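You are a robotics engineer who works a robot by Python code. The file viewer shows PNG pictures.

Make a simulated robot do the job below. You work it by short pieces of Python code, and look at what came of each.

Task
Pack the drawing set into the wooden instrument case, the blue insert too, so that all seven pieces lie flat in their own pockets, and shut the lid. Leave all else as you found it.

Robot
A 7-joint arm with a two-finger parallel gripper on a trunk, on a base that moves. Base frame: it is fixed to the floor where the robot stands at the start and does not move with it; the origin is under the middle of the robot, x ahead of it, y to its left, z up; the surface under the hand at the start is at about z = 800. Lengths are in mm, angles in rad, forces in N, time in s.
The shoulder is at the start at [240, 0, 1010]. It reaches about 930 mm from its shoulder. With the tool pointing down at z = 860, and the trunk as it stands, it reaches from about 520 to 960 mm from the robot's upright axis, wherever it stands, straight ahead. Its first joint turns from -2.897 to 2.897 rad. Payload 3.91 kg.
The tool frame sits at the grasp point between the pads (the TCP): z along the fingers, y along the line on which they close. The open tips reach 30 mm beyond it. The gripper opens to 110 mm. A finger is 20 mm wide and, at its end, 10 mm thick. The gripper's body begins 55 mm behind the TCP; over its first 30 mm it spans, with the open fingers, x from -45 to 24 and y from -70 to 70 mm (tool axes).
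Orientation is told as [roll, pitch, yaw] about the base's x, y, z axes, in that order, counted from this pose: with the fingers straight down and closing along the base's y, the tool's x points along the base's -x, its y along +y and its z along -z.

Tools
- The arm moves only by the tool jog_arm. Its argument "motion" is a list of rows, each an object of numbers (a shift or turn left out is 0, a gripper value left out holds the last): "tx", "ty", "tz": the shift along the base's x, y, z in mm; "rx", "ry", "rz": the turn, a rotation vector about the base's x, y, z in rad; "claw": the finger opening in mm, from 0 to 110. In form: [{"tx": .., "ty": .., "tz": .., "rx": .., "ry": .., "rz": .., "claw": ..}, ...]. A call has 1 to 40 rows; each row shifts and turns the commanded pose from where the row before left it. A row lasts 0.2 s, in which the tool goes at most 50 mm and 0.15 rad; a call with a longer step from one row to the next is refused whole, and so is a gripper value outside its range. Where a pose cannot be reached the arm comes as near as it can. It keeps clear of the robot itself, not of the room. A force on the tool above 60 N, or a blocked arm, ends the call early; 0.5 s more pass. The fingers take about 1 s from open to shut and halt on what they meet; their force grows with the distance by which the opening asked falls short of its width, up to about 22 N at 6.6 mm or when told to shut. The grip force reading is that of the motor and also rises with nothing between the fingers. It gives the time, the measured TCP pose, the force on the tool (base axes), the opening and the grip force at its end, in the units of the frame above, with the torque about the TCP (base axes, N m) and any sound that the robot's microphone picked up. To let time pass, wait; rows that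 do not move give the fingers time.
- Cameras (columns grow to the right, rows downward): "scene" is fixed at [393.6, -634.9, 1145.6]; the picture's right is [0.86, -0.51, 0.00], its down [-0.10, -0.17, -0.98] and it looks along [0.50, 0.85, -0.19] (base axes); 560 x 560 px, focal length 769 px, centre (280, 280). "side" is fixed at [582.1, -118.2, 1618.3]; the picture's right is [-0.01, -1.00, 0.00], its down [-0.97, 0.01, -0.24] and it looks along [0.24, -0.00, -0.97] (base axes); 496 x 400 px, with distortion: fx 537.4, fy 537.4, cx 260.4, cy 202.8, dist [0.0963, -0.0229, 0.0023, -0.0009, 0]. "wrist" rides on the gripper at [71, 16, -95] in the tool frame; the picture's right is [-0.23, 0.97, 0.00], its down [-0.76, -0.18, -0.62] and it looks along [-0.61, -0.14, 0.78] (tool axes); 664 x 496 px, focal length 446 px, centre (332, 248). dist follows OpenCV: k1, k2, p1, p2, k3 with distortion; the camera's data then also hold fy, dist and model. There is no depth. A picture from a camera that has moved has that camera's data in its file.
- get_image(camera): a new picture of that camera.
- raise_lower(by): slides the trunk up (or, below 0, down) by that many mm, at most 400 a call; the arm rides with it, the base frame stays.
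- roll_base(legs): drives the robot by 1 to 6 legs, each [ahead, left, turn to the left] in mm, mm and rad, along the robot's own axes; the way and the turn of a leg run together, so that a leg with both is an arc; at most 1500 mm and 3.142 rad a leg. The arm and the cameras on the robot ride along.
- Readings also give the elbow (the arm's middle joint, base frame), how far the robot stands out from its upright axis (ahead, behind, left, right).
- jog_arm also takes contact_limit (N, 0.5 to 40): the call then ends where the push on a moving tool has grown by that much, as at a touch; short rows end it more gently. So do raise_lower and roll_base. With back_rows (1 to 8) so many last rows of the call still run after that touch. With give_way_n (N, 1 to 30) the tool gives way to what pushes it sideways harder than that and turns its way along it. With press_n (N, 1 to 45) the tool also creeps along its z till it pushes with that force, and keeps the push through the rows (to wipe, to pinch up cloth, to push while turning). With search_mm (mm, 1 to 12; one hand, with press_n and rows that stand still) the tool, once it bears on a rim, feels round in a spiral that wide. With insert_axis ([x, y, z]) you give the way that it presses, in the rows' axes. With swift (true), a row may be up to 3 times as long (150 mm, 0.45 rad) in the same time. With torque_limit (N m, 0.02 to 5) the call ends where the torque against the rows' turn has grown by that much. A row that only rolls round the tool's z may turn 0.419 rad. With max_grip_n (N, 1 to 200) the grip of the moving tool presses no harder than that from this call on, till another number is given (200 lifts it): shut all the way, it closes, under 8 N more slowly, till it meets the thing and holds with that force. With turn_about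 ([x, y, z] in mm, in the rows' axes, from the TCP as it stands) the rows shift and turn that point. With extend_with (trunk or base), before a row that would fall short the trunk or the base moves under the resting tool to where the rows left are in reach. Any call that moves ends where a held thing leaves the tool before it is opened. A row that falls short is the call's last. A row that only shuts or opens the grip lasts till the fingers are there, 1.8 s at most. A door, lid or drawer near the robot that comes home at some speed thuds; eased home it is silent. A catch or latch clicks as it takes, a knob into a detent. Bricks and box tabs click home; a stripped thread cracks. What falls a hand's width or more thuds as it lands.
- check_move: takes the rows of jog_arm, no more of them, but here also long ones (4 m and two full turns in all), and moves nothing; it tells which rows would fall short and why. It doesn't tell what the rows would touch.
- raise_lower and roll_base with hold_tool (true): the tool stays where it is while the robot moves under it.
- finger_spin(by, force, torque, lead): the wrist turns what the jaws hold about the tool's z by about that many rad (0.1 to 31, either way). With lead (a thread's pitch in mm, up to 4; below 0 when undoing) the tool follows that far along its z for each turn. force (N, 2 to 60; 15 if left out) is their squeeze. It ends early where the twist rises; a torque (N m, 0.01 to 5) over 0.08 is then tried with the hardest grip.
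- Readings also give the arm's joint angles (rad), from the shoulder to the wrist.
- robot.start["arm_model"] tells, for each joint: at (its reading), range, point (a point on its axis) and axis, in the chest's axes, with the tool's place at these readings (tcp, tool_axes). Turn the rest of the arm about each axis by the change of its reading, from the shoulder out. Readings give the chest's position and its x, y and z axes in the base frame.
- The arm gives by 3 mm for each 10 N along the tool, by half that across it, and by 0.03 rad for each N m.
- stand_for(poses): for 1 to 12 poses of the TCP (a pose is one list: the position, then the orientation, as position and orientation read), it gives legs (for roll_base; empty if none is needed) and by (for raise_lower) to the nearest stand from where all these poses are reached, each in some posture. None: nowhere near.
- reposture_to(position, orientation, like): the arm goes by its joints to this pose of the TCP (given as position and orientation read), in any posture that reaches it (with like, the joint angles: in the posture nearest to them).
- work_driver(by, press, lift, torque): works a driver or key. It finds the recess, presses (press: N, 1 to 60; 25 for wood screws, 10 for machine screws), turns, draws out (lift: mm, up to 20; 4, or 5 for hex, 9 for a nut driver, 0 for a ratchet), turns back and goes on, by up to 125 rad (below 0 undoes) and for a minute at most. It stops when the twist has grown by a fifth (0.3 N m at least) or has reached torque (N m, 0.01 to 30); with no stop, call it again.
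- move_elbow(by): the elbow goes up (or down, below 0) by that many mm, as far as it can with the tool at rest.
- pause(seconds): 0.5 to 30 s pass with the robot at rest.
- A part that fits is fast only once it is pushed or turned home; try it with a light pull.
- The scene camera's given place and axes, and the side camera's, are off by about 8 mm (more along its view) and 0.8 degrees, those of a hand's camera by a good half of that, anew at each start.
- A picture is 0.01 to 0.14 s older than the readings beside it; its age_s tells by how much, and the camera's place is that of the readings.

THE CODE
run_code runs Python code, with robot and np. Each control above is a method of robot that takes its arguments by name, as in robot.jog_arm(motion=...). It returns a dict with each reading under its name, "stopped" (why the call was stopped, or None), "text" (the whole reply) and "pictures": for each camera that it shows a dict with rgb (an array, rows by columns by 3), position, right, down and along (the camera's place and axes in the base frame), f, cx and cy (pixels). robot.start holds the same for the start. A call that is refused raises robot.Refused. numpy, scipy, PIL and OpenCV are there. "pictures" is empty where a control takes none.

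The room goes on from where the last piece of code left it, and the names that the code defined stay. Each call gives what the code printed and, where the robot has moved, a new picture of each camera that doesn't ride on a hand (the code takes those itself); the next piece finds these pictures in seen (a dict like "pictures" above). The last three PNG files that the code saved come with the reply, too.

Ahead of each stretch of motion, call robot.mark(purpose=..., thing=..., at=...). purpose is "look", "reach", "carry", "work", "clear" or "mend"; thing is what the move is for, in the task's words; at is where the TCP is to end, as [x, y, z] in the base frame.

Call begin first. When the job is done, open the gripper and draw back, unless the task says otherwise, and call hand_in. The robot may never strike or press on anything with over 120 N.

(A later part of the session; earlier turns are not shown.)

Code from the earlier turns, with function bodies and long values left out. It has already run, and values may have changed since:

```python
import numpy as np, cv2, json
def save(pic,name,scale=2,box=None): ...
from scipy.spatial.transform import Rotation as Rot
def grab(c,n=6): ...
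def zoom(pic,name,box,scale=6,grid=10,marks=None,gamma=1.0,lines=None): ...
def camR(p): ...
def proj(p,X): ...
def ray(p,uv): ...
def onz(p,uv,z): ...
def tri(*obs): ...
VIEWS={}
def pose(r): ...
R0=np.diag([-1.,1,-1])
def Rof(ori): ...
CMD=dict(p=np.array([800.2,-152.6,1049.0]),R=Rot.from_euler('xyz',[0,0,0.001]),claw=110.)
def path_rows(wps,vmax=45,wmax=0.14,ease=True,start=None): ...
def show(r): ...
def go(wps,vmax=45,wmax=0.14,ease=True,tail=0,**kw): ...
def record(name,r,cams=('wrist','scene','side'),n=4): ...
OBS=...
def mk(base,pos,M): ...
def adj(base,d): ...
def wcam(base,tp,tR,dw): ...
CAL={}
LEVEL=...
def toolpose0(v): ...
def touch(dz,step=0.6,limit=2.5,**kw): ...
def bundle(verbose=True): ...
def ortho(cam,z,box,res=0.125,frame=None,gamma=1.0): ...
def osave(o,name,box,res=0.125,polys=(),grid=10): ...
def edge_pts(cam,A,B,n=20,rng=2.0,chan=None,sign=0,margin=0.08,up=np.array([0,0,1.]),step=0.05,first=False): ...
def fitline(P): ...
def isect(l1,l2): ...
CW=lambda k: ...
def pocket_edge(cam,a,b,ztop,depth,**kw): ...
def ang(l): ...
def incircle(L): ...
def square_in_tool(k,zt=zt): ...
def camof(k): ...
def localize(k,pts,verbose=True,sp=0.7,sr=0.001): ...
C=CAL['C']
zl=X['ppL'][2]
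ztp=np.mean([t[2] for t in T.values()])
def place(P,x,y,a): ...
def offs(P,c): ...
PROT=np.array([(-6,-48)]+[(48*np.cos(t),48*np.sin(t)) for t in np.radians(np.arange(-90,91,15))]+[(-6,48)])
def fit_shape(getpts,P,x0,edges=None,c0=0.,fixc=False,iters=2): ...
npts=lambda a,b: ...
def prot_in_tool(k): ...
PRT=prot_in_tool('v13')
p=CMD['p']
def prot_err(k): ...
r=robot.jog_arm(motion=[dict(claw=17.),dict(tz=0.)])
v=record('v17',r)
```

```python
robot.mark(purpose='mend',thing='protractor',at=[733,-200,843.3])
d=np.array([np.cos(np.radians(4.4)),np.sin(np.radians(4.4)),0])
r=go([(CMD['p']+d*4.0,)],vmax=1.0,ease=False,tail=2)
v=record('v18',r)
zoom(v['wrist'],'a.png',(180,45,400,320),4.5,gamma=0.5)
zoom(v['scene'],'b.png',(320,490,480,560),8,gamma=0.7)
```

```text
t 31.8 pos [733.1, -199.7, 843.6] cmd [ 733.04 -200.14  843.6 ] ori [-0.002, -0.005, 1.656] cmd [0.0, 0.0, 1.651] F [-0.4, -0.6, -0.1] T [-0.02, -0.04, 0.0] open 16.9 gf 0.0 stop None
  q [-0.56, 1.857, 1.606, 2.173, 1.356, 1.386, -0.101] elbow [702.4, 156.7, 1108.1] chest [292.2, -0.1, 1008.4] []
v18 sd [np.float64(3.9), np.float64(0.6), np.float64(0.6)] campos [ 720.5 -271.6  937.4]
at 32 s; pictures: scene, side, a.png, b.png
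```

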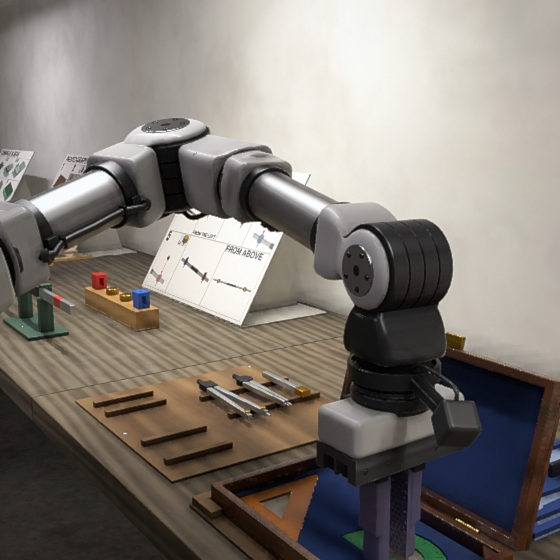

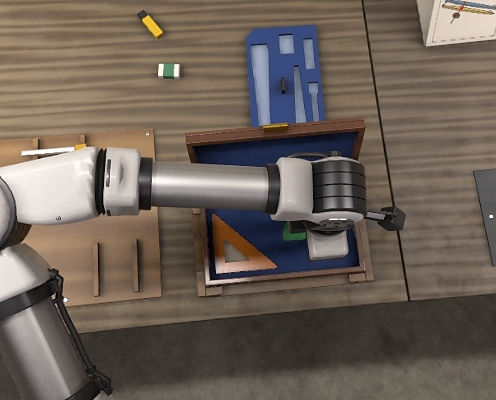

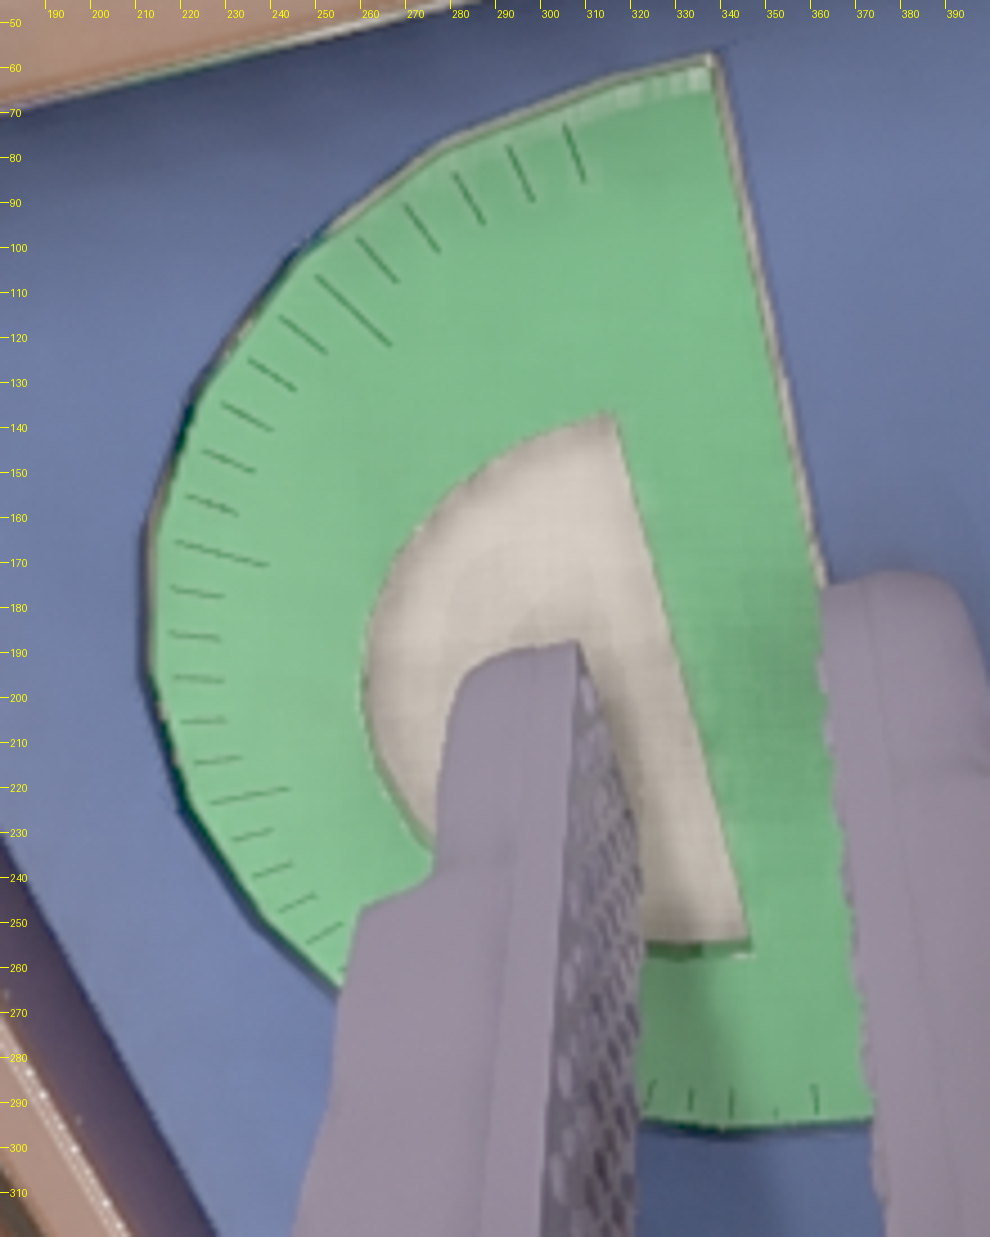

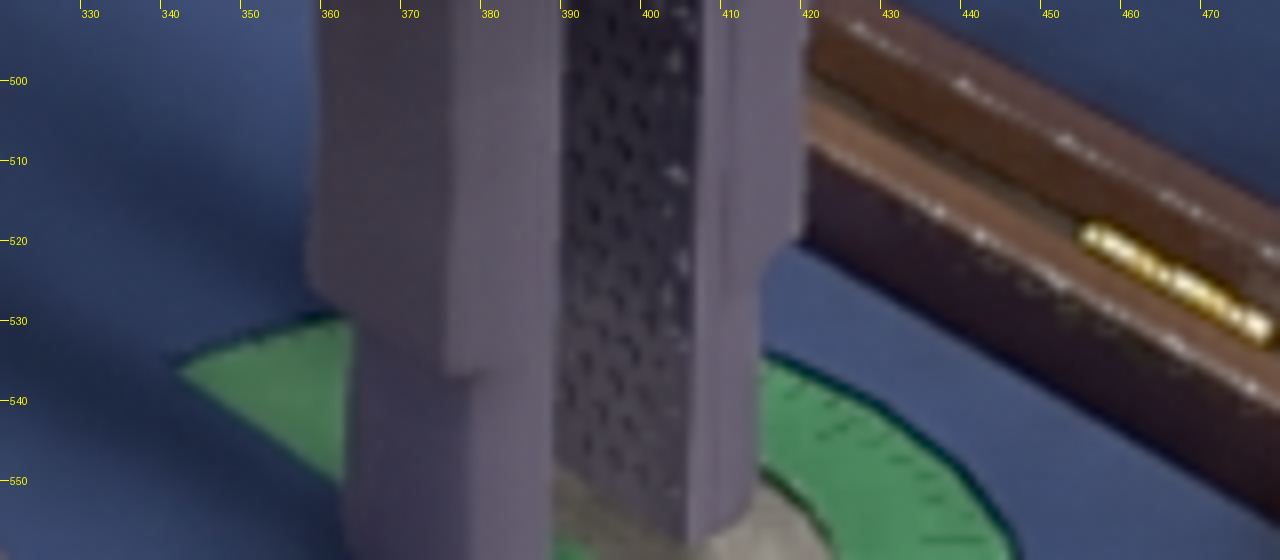

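```python
for n,uv in dict(ppR=(333.2,58.3),hingeR=(125.3,218.3)).items(): OBS[n]['v13']=uv
OBS['ppR']['v0']=tuple(proj(C['v0'],[726.72,-249.63,zl]));OBS['ppR']['D']=tuple(proj(C['D'],[726.13,-249.16,zl]))
bundle(False);C=CAL['C'];X=CAL['X'];zl=X['ppL'][2]
print(tri((C['v1'],(367.3,233.5)),(C['D'],(283.4,90))),tri((C['v1'],(372.3,252)),(C['D'],(282.6,77))))
for n in ['insC','cham','erFL','erFR','cInFL','cInFR','cInBL','hingeL','hingeR','lidITL','lidITR','lidOTL','lidIBL']: print(n,X[n])
zi=X['insC'][2];box=(860,1100,-240,-90)
osave(ortho(dict(C['D'],rgb=VIEWS['v3']['side']['rgb']),zi,box,0.2),'a.png',box,0.2)
osave(ortho(C['v1'],zi,box,0.2),'b.png',box,0.2)
p=CMD['p']
wps=[((p[0],p[1],875),),((745,-195,985),115,22),((800,-185,1030),135),((900,-170,1030),165),((965,-160,985),180),((978,-160,895),183)]
rows,_=path_rows(wps);print(len(rows),robot.check_move(motion=rows+[dict(tz=-55.)])['text'])
```

```text
cost 48.66628050966542 S [-10.15  -5.33   3.81] [0.05 0.51 0.66] D [ 1.89 -1.08 -0.58] [ 0.36 -0.03 -0.46]
W [13.78 -0.57 -9.57] [-0.51  0.06  0.04] sd [0.43 0.33 0.68] [0.09 0.11 0.1 ] fing [-1.   -0.55  0.78]
v0 [ 648.29 -154.02 1049.27] [0.04 0.08 0.07] [ 0.11  0.46 -0.43]
v1 [ 799.91 -152.18 1048.83] [0.04 0.37 0.8 ] [ 0.03 -0.1  -0.27]
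v10 [668.15 102.48 872.07] [ 0.12  0.26 -0.01] [0.05 0.09 0.06]
v13 [ 730.83 -201.25  847.04] [-0.05 -0.17 -0.03] [-0.02 -0.02  0.09]
v2 [ 735.54   20.3  1000.47] [ 0.37 -0.    0.01] [ 0.16 -0.57  0.81]
v3 [688.47 231.09 885.47] [-0.35 -0.18  0.56] [-0.39 -0.04 -0.42]
v4 [690.46 233.21 841.95] [ 0.89 -0.32 -0.46] [-0.08 -0.18  0.6 ]
v7 [715.53 -85.78 867.68] [-0.29  0.13 -0.15] [0.02 0.06 0.12]
v8 [717.08 -85.61 844.85] [-0.43 -0.12 -0.52] [-0.02  0.05 -0.01]
fingres [ 0.03 -0.91  0.07 -0.08  0.62  1.61  0.29  1.6   0.24 -0.28 -0.31 -0.47 -0.91  0.04]
toolres [-0.1   0.01  0.61  0.24 -0.59  0.25 -0.01  0.15  0.22  0.22  0.53 -0.38]
(array([ 962.48, -158.14,  821.3 ]), [array([-0.1,  0. ]), array([-0., -0.])]) (array([ 984.65, -157.39,  822.07]), [array([-0.1,  0. ]), array([-0.1, -0. ])])
insC [1084.86 -216.27  807.19]
cham [1080.29 -112.97  807.2 ]
erFL [1068.66 -153.85  807.18]
erFR [1070.02 -177.09  807.16]
cInFL [661.55 -42.2  825.37]
cInFR [ 678.01 -262.37  825.3 ]
cInBL [781.5  -33.44 825.27]
hingeL [792.61 -72.6  826.77]
hingeR [ 803.12 -212.42  826.72]
lidITL [824.31 -30.27 949.52]
lidITR [ 840.57 -249.87  949.5 ]
lidOTL [826.47 -22.12 955.56]
lidIBL [793.05 -32.49 832.99]
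15 every row is in reach
at 32 s; pictures: scene, side, a.png, b.png
```

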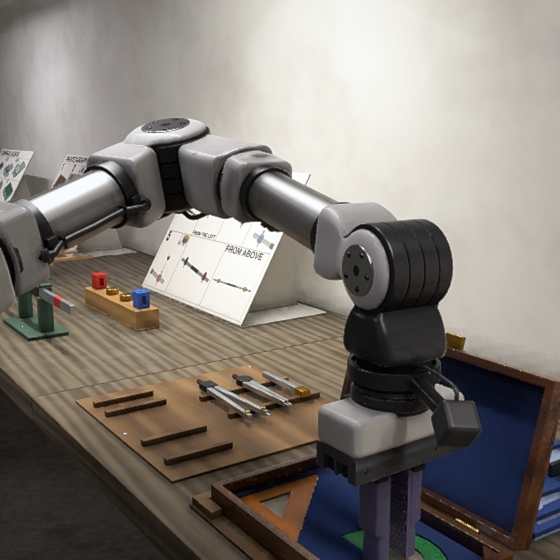

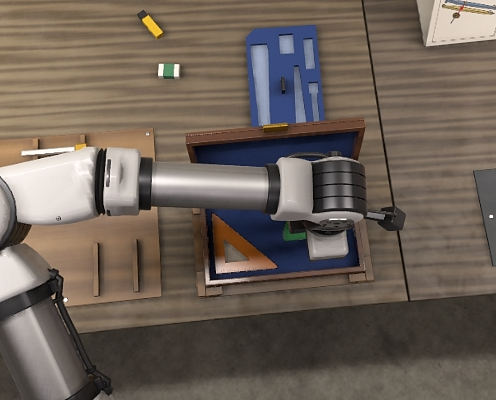

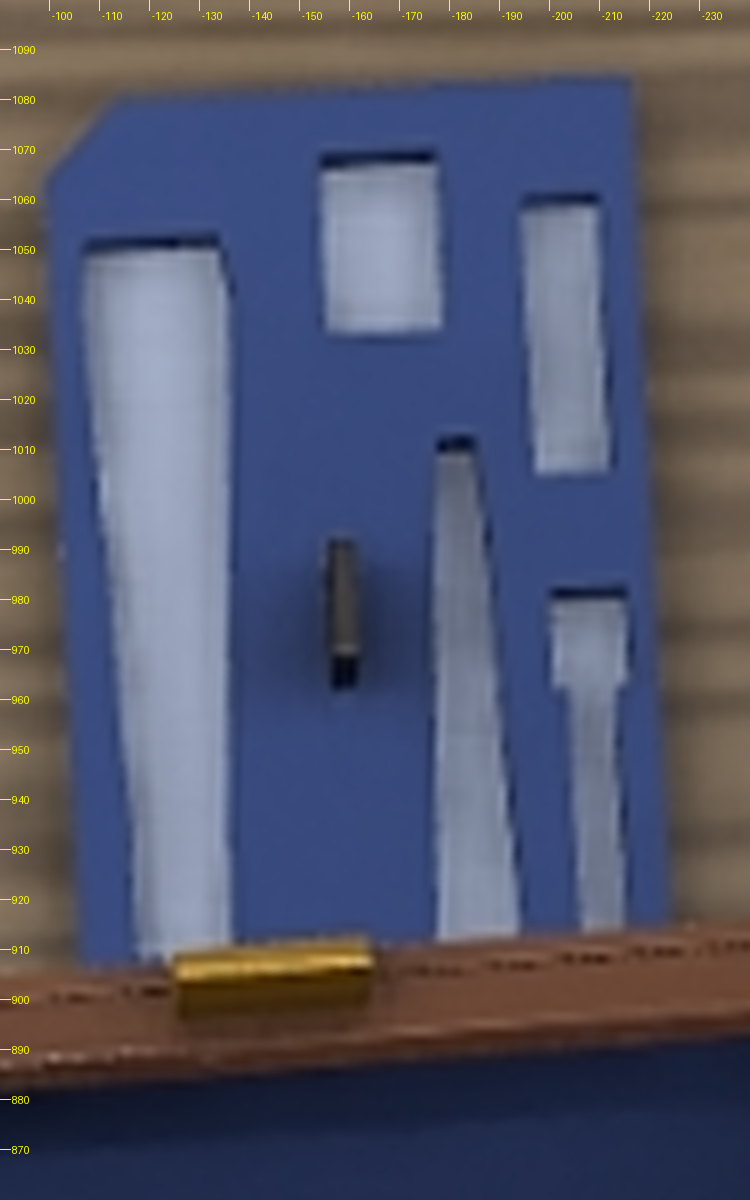

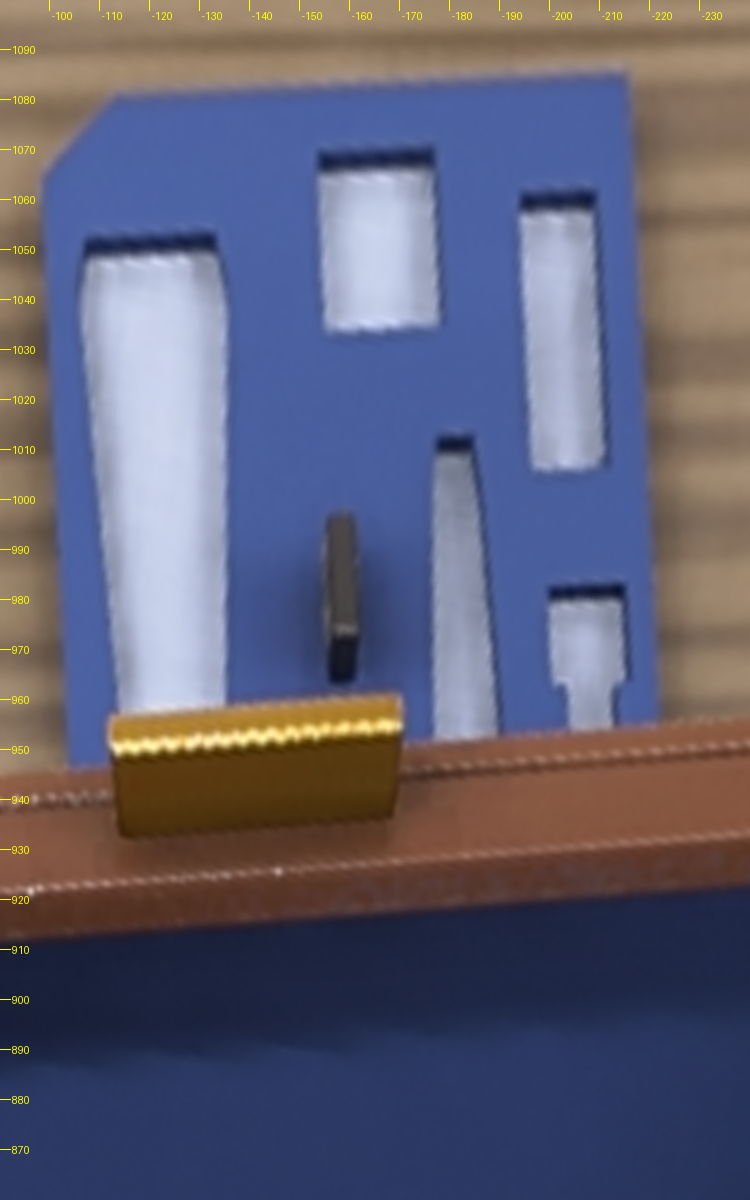

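```python
robot.mark(purpose='reach',thing='blue insert',at=[974,-158,839])
p=CMD['p']
wps=[((p[0],p[1],875),),((745,-195,985),115,22),((800,-185,1030),135),((900,-170,1030),165),((962,-159,985),180),((974,-158,930),182.4),((974,-158,885),182.4)]
r=go(wps,tail=2)
v=record('v19',r); v=record('v19',r); save(v['wrist'],'a.png',2)
zoom(v['scene'],'b.png',(200,430,480,560),4.5,gamma=0.7)
zoom(v['side'],'c.png',(195,180,375,300),7,gamma=0.7)
```

```text
t 35.4 pos [974.7, -157.8, 884.5] cmd [ 974. -158.  885.] ori [-0.002, -0.001, -3.097] cmd [0.0, 0.0, -3.1] F [-0.1, -0.9, -1.0] T [0.02, -0.01, -0.01] open 22.0 gf 0.1 stop None
  q [-0.401, 1.805, 1.651, 1.33, 1.325, 1.555, -0.958] elbow [727.5, 108.5, 1090.1] chest [292.3, -0.4, 1007.7] []
v19 sd [np.float64(2.3), np.float64(0.6), np.float64(0.6)] campos [1044.8 -171.8  979.8]
v19 sd [np.float64(2.2), np.float64(0.6), np.float64(0.6)] campos [1044.8 -171.8  979.8]
at 35 s; pictures: scene, side, a.png, b.png, c.png
```

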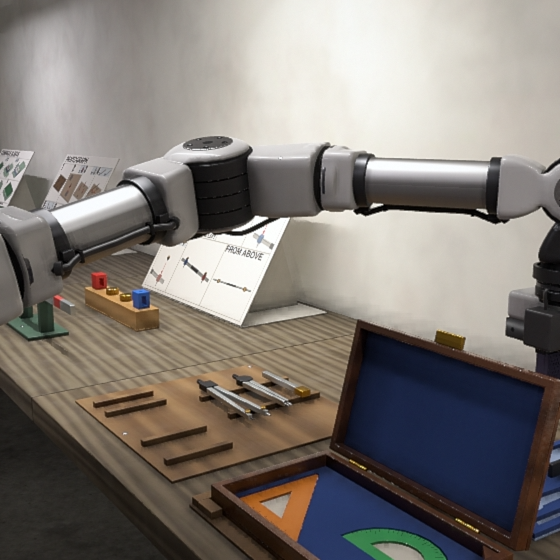

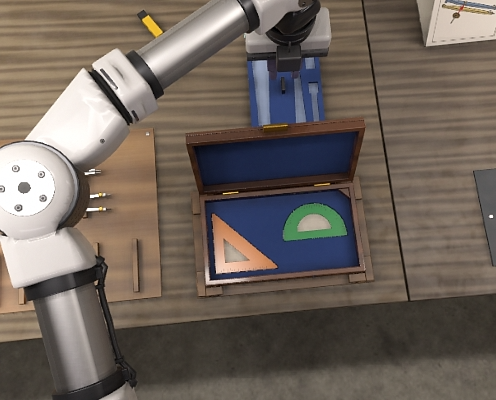

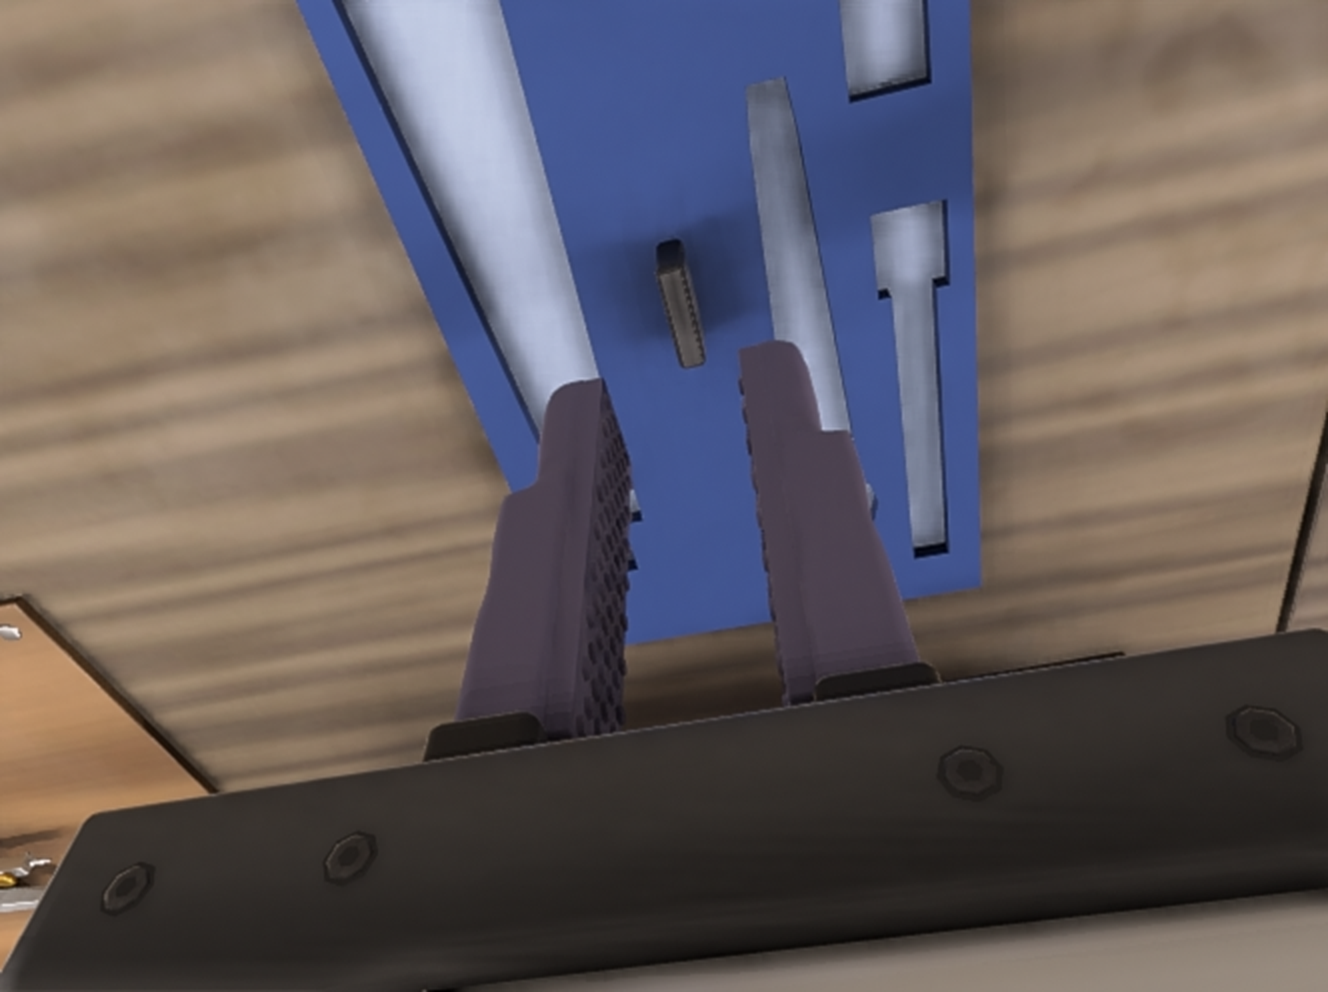

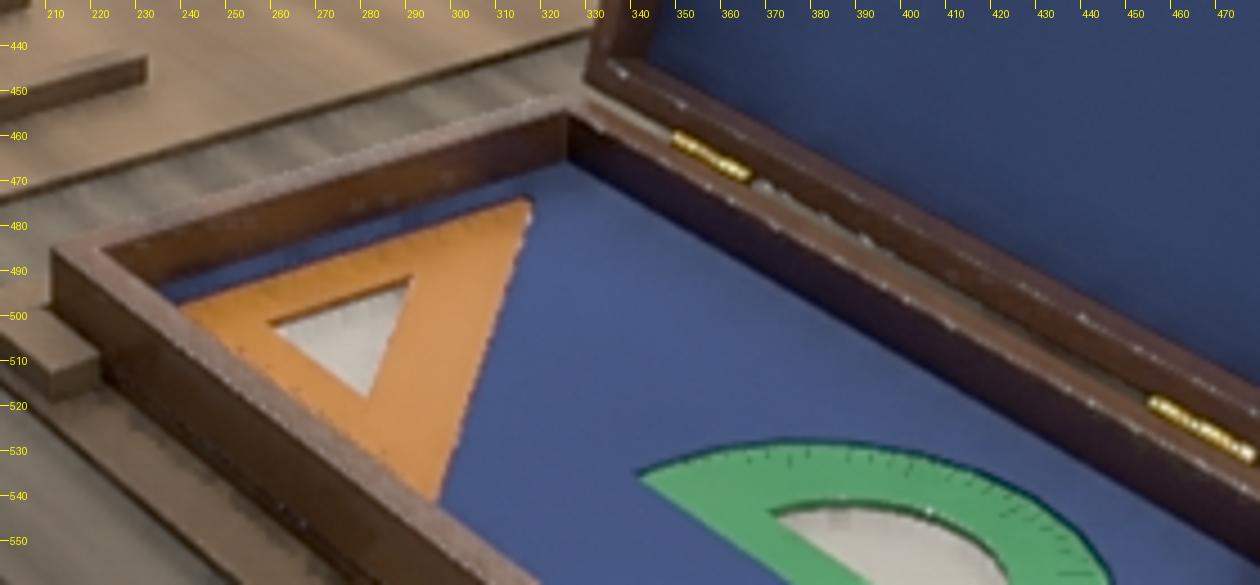

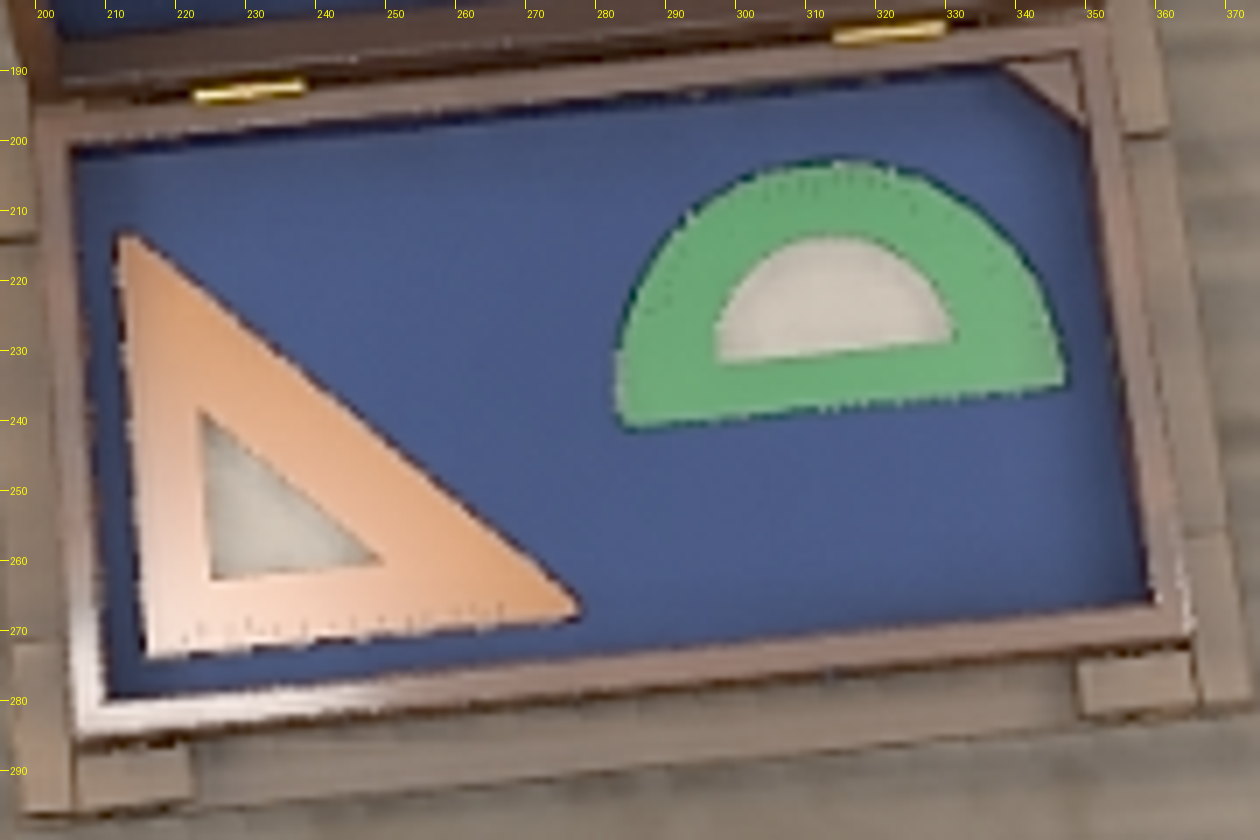

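```python
W19=VIEWS['v19']['wrist']
zoom(W19,'a.png',(310,20,510,195),6.5,gamma=0.7)
zoom(W19,'b.png',(290,230,510,335),6,gamma=0.7)
zoom(W19,'c.png',(0,290,60,345),10,gamma=0.9)
```

```text
at 35 s; pictures: a.png, b.png, c.png
```

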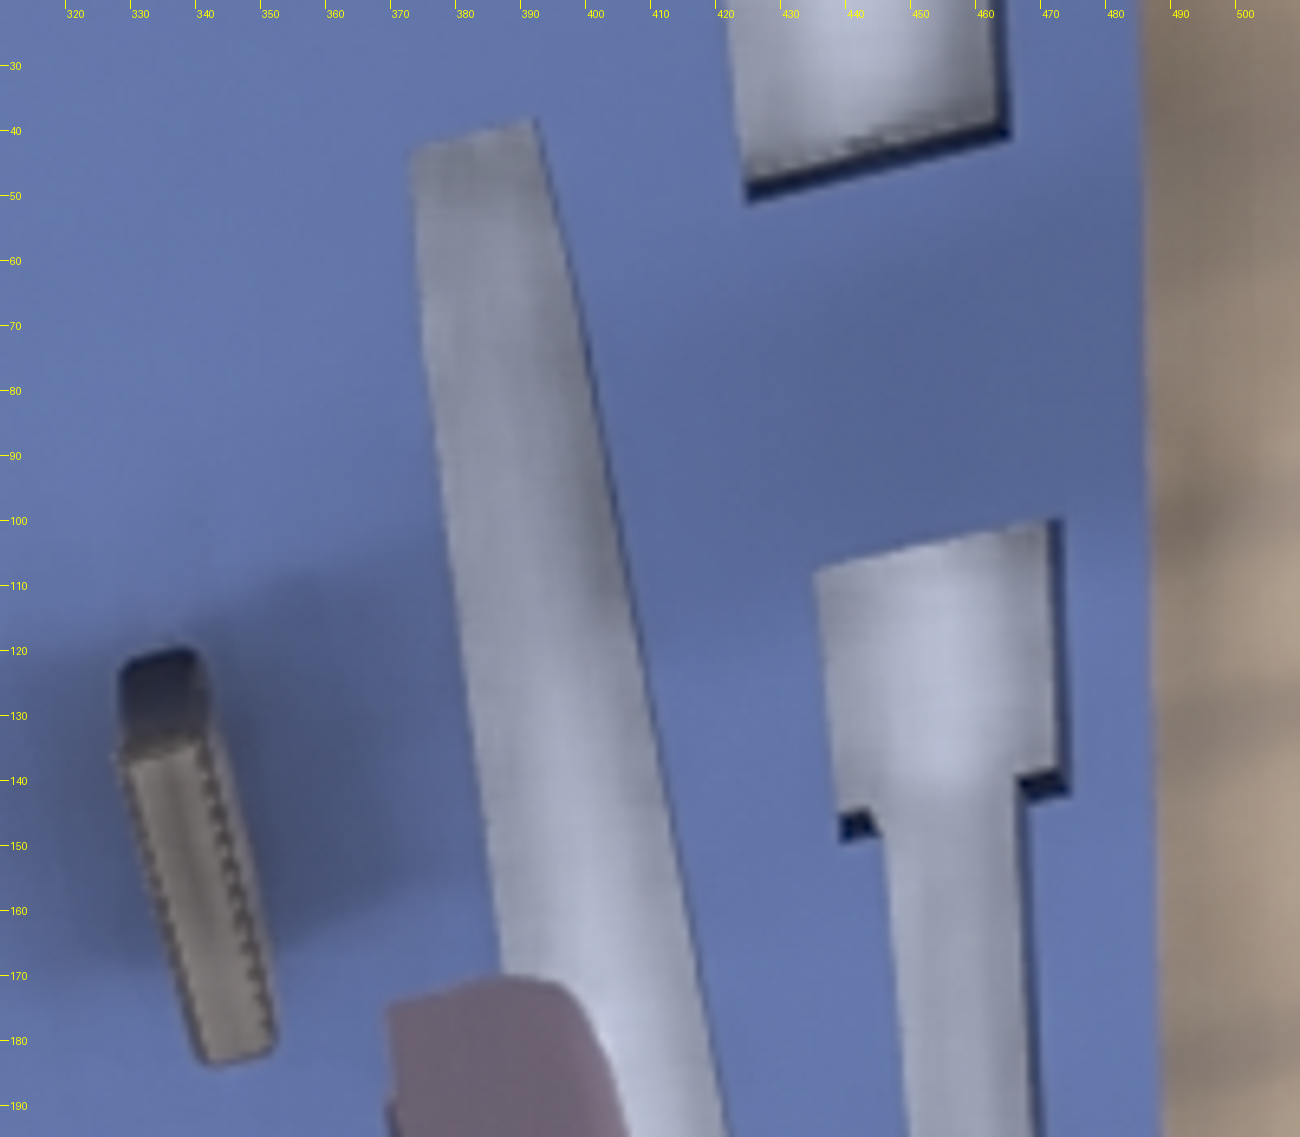

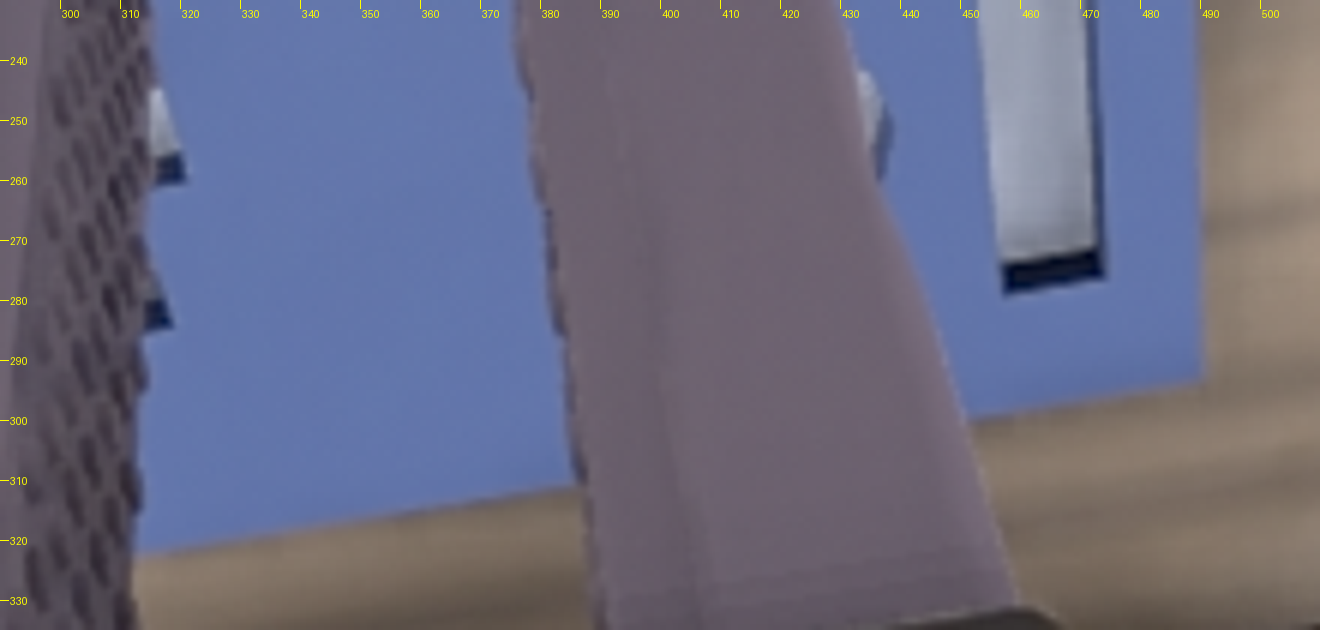

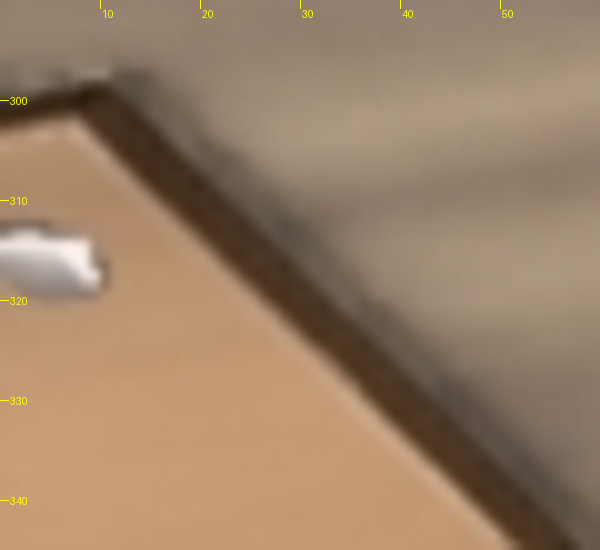

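```python
OBS['penA']=dict(v19=(435,107.6),v1=(328.4,248.4),D=(308,82));OBS['penB']=dict(v19=(473.4,99.6),v1=(313.4,251.8),D=(317.8,81.4))
OBS['divA']=dict(v19=(372.8,42.8),v1=(356.4,266.6),D=(294,65.4));OBS['divB']=dict(v19=(392.7,38),v1=(349.2,268.4),D=(298.6,65))
OBS['leadA']=dict(v19=(424.7,51.5),v1=(337,265.4),D=(306,69.3));OBS['leadB']=dict(v19=(465.8,41.3),v1=(322.7,268.4),D=(315.3,68.7))
OBS['pinBR']['v19']=(4.3,316.3)
OBS['matBR']=dict(v19=(7.5,301.8),v2=(328.5,268.7),D=(153,127.7))
OBS['finF']=dict(v19=(334.5,135.5),v1=(372.3,252),D=(282.6,77));OBS['finN']=dict(v19=(347,183.2),v1=(367.3,233.5),D=(283.4,90))
LEVEL[8]+=['penA','penB','divA','divB','leadA','leadB'];LEVEL.append(['finF','finN'])
bundle(False);C=CAL['C'];X=CAL['X'];zl=X['ppL'][2];zi=X['insC'][2]
tp,tR=CAL['TP']['v19'];print(zl,zi,Rot.from_matrix(tR@R0).as_euler('xyz',degrees=True))
for n in ['insC','cham','penA','penB','leadA','leadB','finF','finN','matBR']: print(n,X[n],(X[n]-tp)@tR)
print(onz(C['v19'],[(490.3,293.5),(474,276.5),(457,279.3)],zi))
def insert_edges(cam,z,segs,rng=2.5):
    L=[fitline(edge_pts(cam,[*a,z],[*b,z],n=30,rng=rng,chan=(-1,0,1),sign=1)) for a,b in segs]
    print([(l[0].round(2).tolist(),round(ang(l),2),round(l[2],2)) for l in L]);return L
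LI=insert_edges(C['v19'],zi,[((1015,-101),(925,-104.5)),((868,-150),(869,-180)),((875,-225),(1015,-219))])
LI1=insert_edges(C['v1'],zi,[((1060,-99),(960,-103)),((960,-221),(1080,-216.3)),((1084.8,-212),(1080.3,-116))])
```

```text
cost 54.39256095051601 S [-11.05  -5.65   4.13] [0.02 0.47 0.62] D [ 1.34 -0.34  0.04] [ 0.29 -0.06 -0.5 ]
W [13.94 -0.29 -9.68] [-0.43  0.03  0.1 ] sd [0.4  0.28 0.68] [0.07 0.1  0.08] fing [-1.02 -0.53  0.84]
v0 [ 648.21 -153.92 1049.3 ] [-0.04  0.18  0.11] [ 0.19  0.55 -0.41]
v1 [ 799.9  -152.22 1048.98] [0.03 0.32 0.95] [-0.   -0.25 -0.38]
v10 [668.17 102.44 871.94] [ 0.14  0.21 -0.15] [0.02 0.15 0.07]
v13 [ 730.81 -201.49  846.95] [-0.08 -0.41 -0.12] [-0.03 -0.    0.07]
v19 [ 973.85 -157.73  885.29] [-0.07  0.44  0.49] [ 0.49  0.15 -0.13]
v2 [ 735.55   20.32 1000.49] [0.39 0.01 0.02] [ 0.4  -0.37  0.89]
v3 [688.61 231.11 885.32] [-0.2  -0.16  0.41] [-0.46  0.01 -0.33]
v4 [690.66 233.19 841.77] [ 1.09 -0.33 -0.63] [-0.09 -0.16  0.62]
v7 [715.54 -85.9  867.6 ] [-0.27  0.01 -0.23] [-0.03  0.09  0.13]
v8 [717.13 -85.75 844.78] [-0.39 -0.25 -0.6 ] [-0.04  0.04 -0.01]
fingres [ 0.21 -0.87  0.31 -0.06  0.7   1.59  0.42  1.63  0.18 -0.22 -0.31 -0.41 -0.76  0.05]
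toolres [-0.08  0.01  0.54  0.23 -0.6   0.24 -0.06  0.16  0.28  0.27  0.57 -0.39]
812.7533807727407 807.5538710024418 [  -0.11   -0.08 -177.56]
insC [1085.09 -216.98  807.55] [108.73  64.08  77.46]
cham [1080.5  -113.6   807.55] [108.54 -39.4   77.67]
penA [ 982.4  -200.14  807.53] [ 6.85 42.89 77.67]
penB [ 982.9  -215.88  807.56] [ 6.68 58.64 77.61]
leadA [1005.58 -197.15  807.55] [30.14 40.89 77.62]
leadB [1006.36 -212.78  807.53] [30.24 56.54 77.61]
finF [ 984.71 -157.71  822.36] [10.94  0.57 62.92]
finN [ 962.17 -158.9   822.32] [-11.63   0.8   62.99]
matBR [909.69  51.85 803.27] [ -55.07 -211.96   82.53]
[[ 867.25 -226.37  807.55]
 [ 882.32 -217.11  807.55]
 [ 881.97 -207.86  807.55]]
[([970.01, -103.13], np.float64(-177.4), np.float64(0.03)), ([866.16, -158.99], np.float64(-87.79), np.float64(0.03)), ([945.04, -223.0], np.float64(2.61), np.float64(0.04))]
[([1010.01, -101.27], np.float64(-177.33), np.float64(0.04)), ([1020.04, -219.57], np.float64(2.62), np.float64(0.04)), ([1083.24, -163.97], np.float64(92.62), np.float64(0.04))]
at 35 s; pictures: none, as the robot has not moved
```

```python
p=CMD['p']
r=go([((p[0]-0.3,p[1]-0.7,850),182.55),((p[0]-0.3,p[1]-0.7,839.2),182.55)],vmax=20,tail=1)
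if not r['stopped'] and abs(r['ft_force'][2])<2.5:
    r=robot.jog_arm(motion=[dict(claw=0.),dict(tz=0.),dict(tz=0.)]);CMD['claw']=0.;show(r)
v=record('v20',r); v=record('v20',r); save(v['wrist'],'a.png',2)
```

```text
t 36.7 pos [974.0, -157.6, 839.2] cmd [ 973.7 -158.7  839.2] ori [-0.002, -0.001, -3.097] cmd [0.0, 0.0, -3.097] F [0.1, 0.2, -0.5] T [-0.01, 0.03, -0.02] open 22.0 gf 0.0 stop None
  q [-0.407, 1.749, 1.696, 1.358, 1.37, 1.491, -0.974] elbow [733.8, 110.5, 1066.3] chest [292.3, -0.4, 1007.7] []
t 38.1 pos [974.0, -157.5, 839.1] cmd [ 973.7 -158.7  839.2] ori [0.0, -0.001, -3.097] cmd [0.0, 0.0, -3.097] F [-0.2, 0.2, 0.5] T [-0.02, -0.04, -0.05] open 5.4 gf 22.1 stop None
  q [-0.407, 1.749, 1.696, 1.358, 1.37, 1.491, -0.974] elbow [733.8, 110.5, 1066.3] chest [292.3, -0.4, 1007.7] []
v20 sd [np.float64(2.2), np.float64(0.6), np.float64(0.6)] campos [1043.8 -171.4  934.2]
v20 sd [np.float64(4.2), np.float64(0.6), np.float64(0.6)] campos [1043.8 -171.4  934.2]
at 38 s; pictures: scene, side, a.png
```

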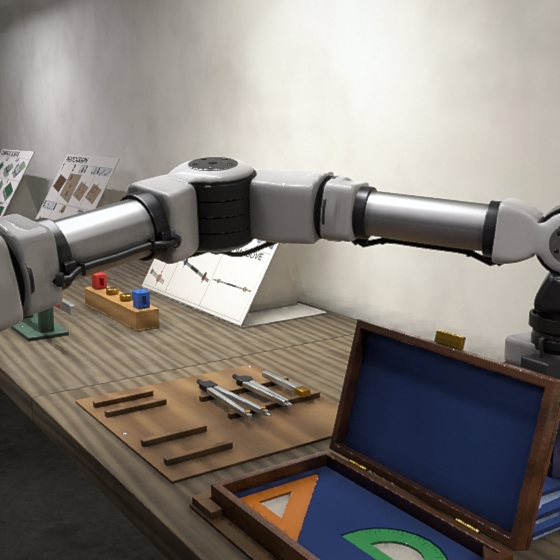

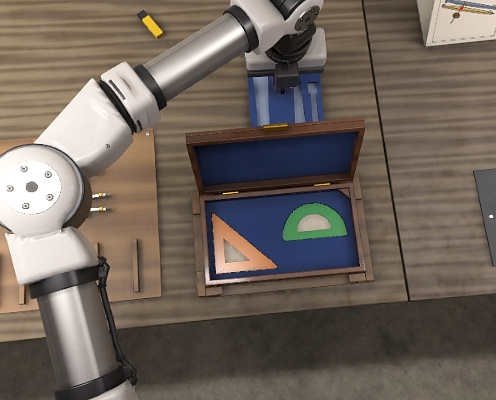

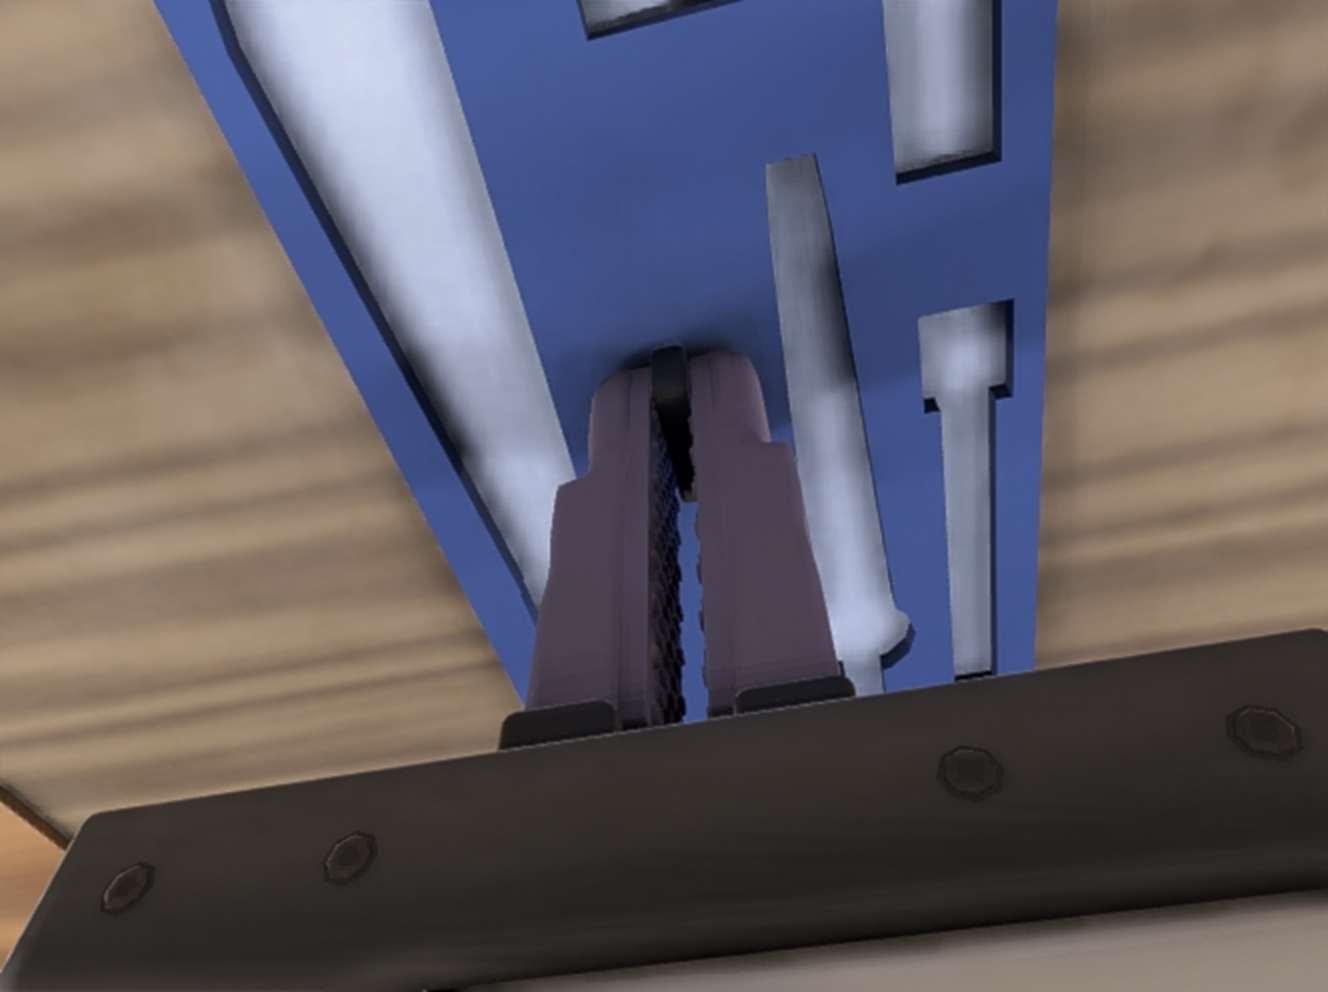

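```python
aI=2.61;ua=np.array([np.cos(np.radians(aI)),np.sin(np.radians(aI))]);ub=np.array([-ua[1],ua[0]])
b1=LI[0][0]@ub;b0=LI[2][0]@ub;a0=LI[1][0]@ua;a1=LI1[2][0]@ua
print('insert',a1-a0,b1-b0,'v1 sides',LI1[0][0]@ub-b1,LI1[1][0]@ub-b0)
oI=ua*(a0+a1)/2+ub*(b0+b1)/2;print(oI)
toI=lambda P:(np.asarray(P)[...,:2]-oI)@np.array([ua,ub]).T
IP={n:toI(X[n]) for n in ['penA','penB','divA','divB','leadA','leadB','erFL','erFR','finF','finN']};print(IP)
FI=(np.array([*oI,0]),np.array([[*ua,0],[*ub,0],[0,0,1]]).T)
box=(-115,115,-65,65)
osave(ortho(C['v19'],zi,box,0.17,FI),'a.png',box,0.17)
aC=4.38;uc=np.array([np.cos(np.radians(aC)),np.sin(np.radians(aC))]);vc=np.array([-uc[1],uc[0]]);oC=np.array([729.7,-148.0])
fromC=lambda u,v,z:np.array([*(oC+u*uc+v*vc),z])
toC=lambda P:(np.asarray(P)[...,:2]-oC)@np.array([uc,vc]).T
def wall(cn,a,b,z):
    P=edge_pts(C[cn],fromC(*a,z),fromC(*b,z),n=30,rng=2,chan=(-1,0,1),sign=1);l=fitline(toC(P));print(cn,a,b,l[0],round(ang(l),2),round(l[2],2),l[3])
wall('v0',(60,100),(60,-85),zl);wall('v7',(60,30),(60,-20),zl);wall('v13',(60,-10),(60,-88),zl);wall('v8',(60,60),(60,10),zl)
wall('v13',(-60,-100),(-60,0),zl);wall('v0',(-50,110),(20,110),zl);wall('v8',(-55,110),(-10,110),zl);wall('v0',(40,-110),(-50,-110),zl)
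wall('v13',(40,-110),(-40,-110),825.4);wall('v7',(-60,30),(-60,100),825.4);wall('v0',(-60,-100),(-60,100),825.4)
print([toC(X[n]) for n in ['cInFL','cInFR','cInBL','hingeL','hingeR']])
zoom(VIEWS['v20']['wrist'],'b.png',(280,0,540,220),5,gamma=0.7)
```

```text
insert 216.6295097621503 118.61286567574939 v1 sides 0.03002015415063397 0.009572852701069223
[ 974.74 -162.28]
{'penA': array([  5.93, -38.17]), 'penB': array([  5.72, -53.92]), 'divA': array([ 36.94, -17.28]), 'divB': array([ 36.91, -24.93]), 'leadA': array([ 29.23, -36.24]), 'leadB': array([ 29.29, -51.89]), 'erFL': array([94.38,  3.5 ]), 'erFR': array([ 94.68, -19.79]), 'finF': array([10.17,  4.11]), 'finN': array([-12.39,   3.95])}
Traceback (most recent call last):
  File "code49", line 16, in <module>
    wall('v0',(60,100),(60,-85),zl);wall('v7',(60,30),(60,-20),zl);wall('v13',(60,-10),(60,-88),zl);wall('v8',(60,60),(60,10),zl)
    ~~~~^^^^^^^^^^^^^^^^^^^^^^^^^^^
  File "code49", line 15, in wall
    P=edge_pts(C[cn],fromC(*a,z),fromC(*b,z),n=30,rng=2,chan=(-1,0,1),sign=1);l=fitline(toC(P));print(cn,a,b,l[0],round(ang(l),2),round(l[2],2),l[3])
                                                                                        ~~~^^^
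  File "code49", line 13, in <lambda>
    toC=lambda P:(np.asarray(P)[...,:2]-oC)@np.array([uc,vc]).T
                  ~~~~~~~~~~~~~~~~~~~~~^~~
ValueError: operands could not be broadcast together with shapes (0,) (2,)
at 38 s; pictures: a.png
```

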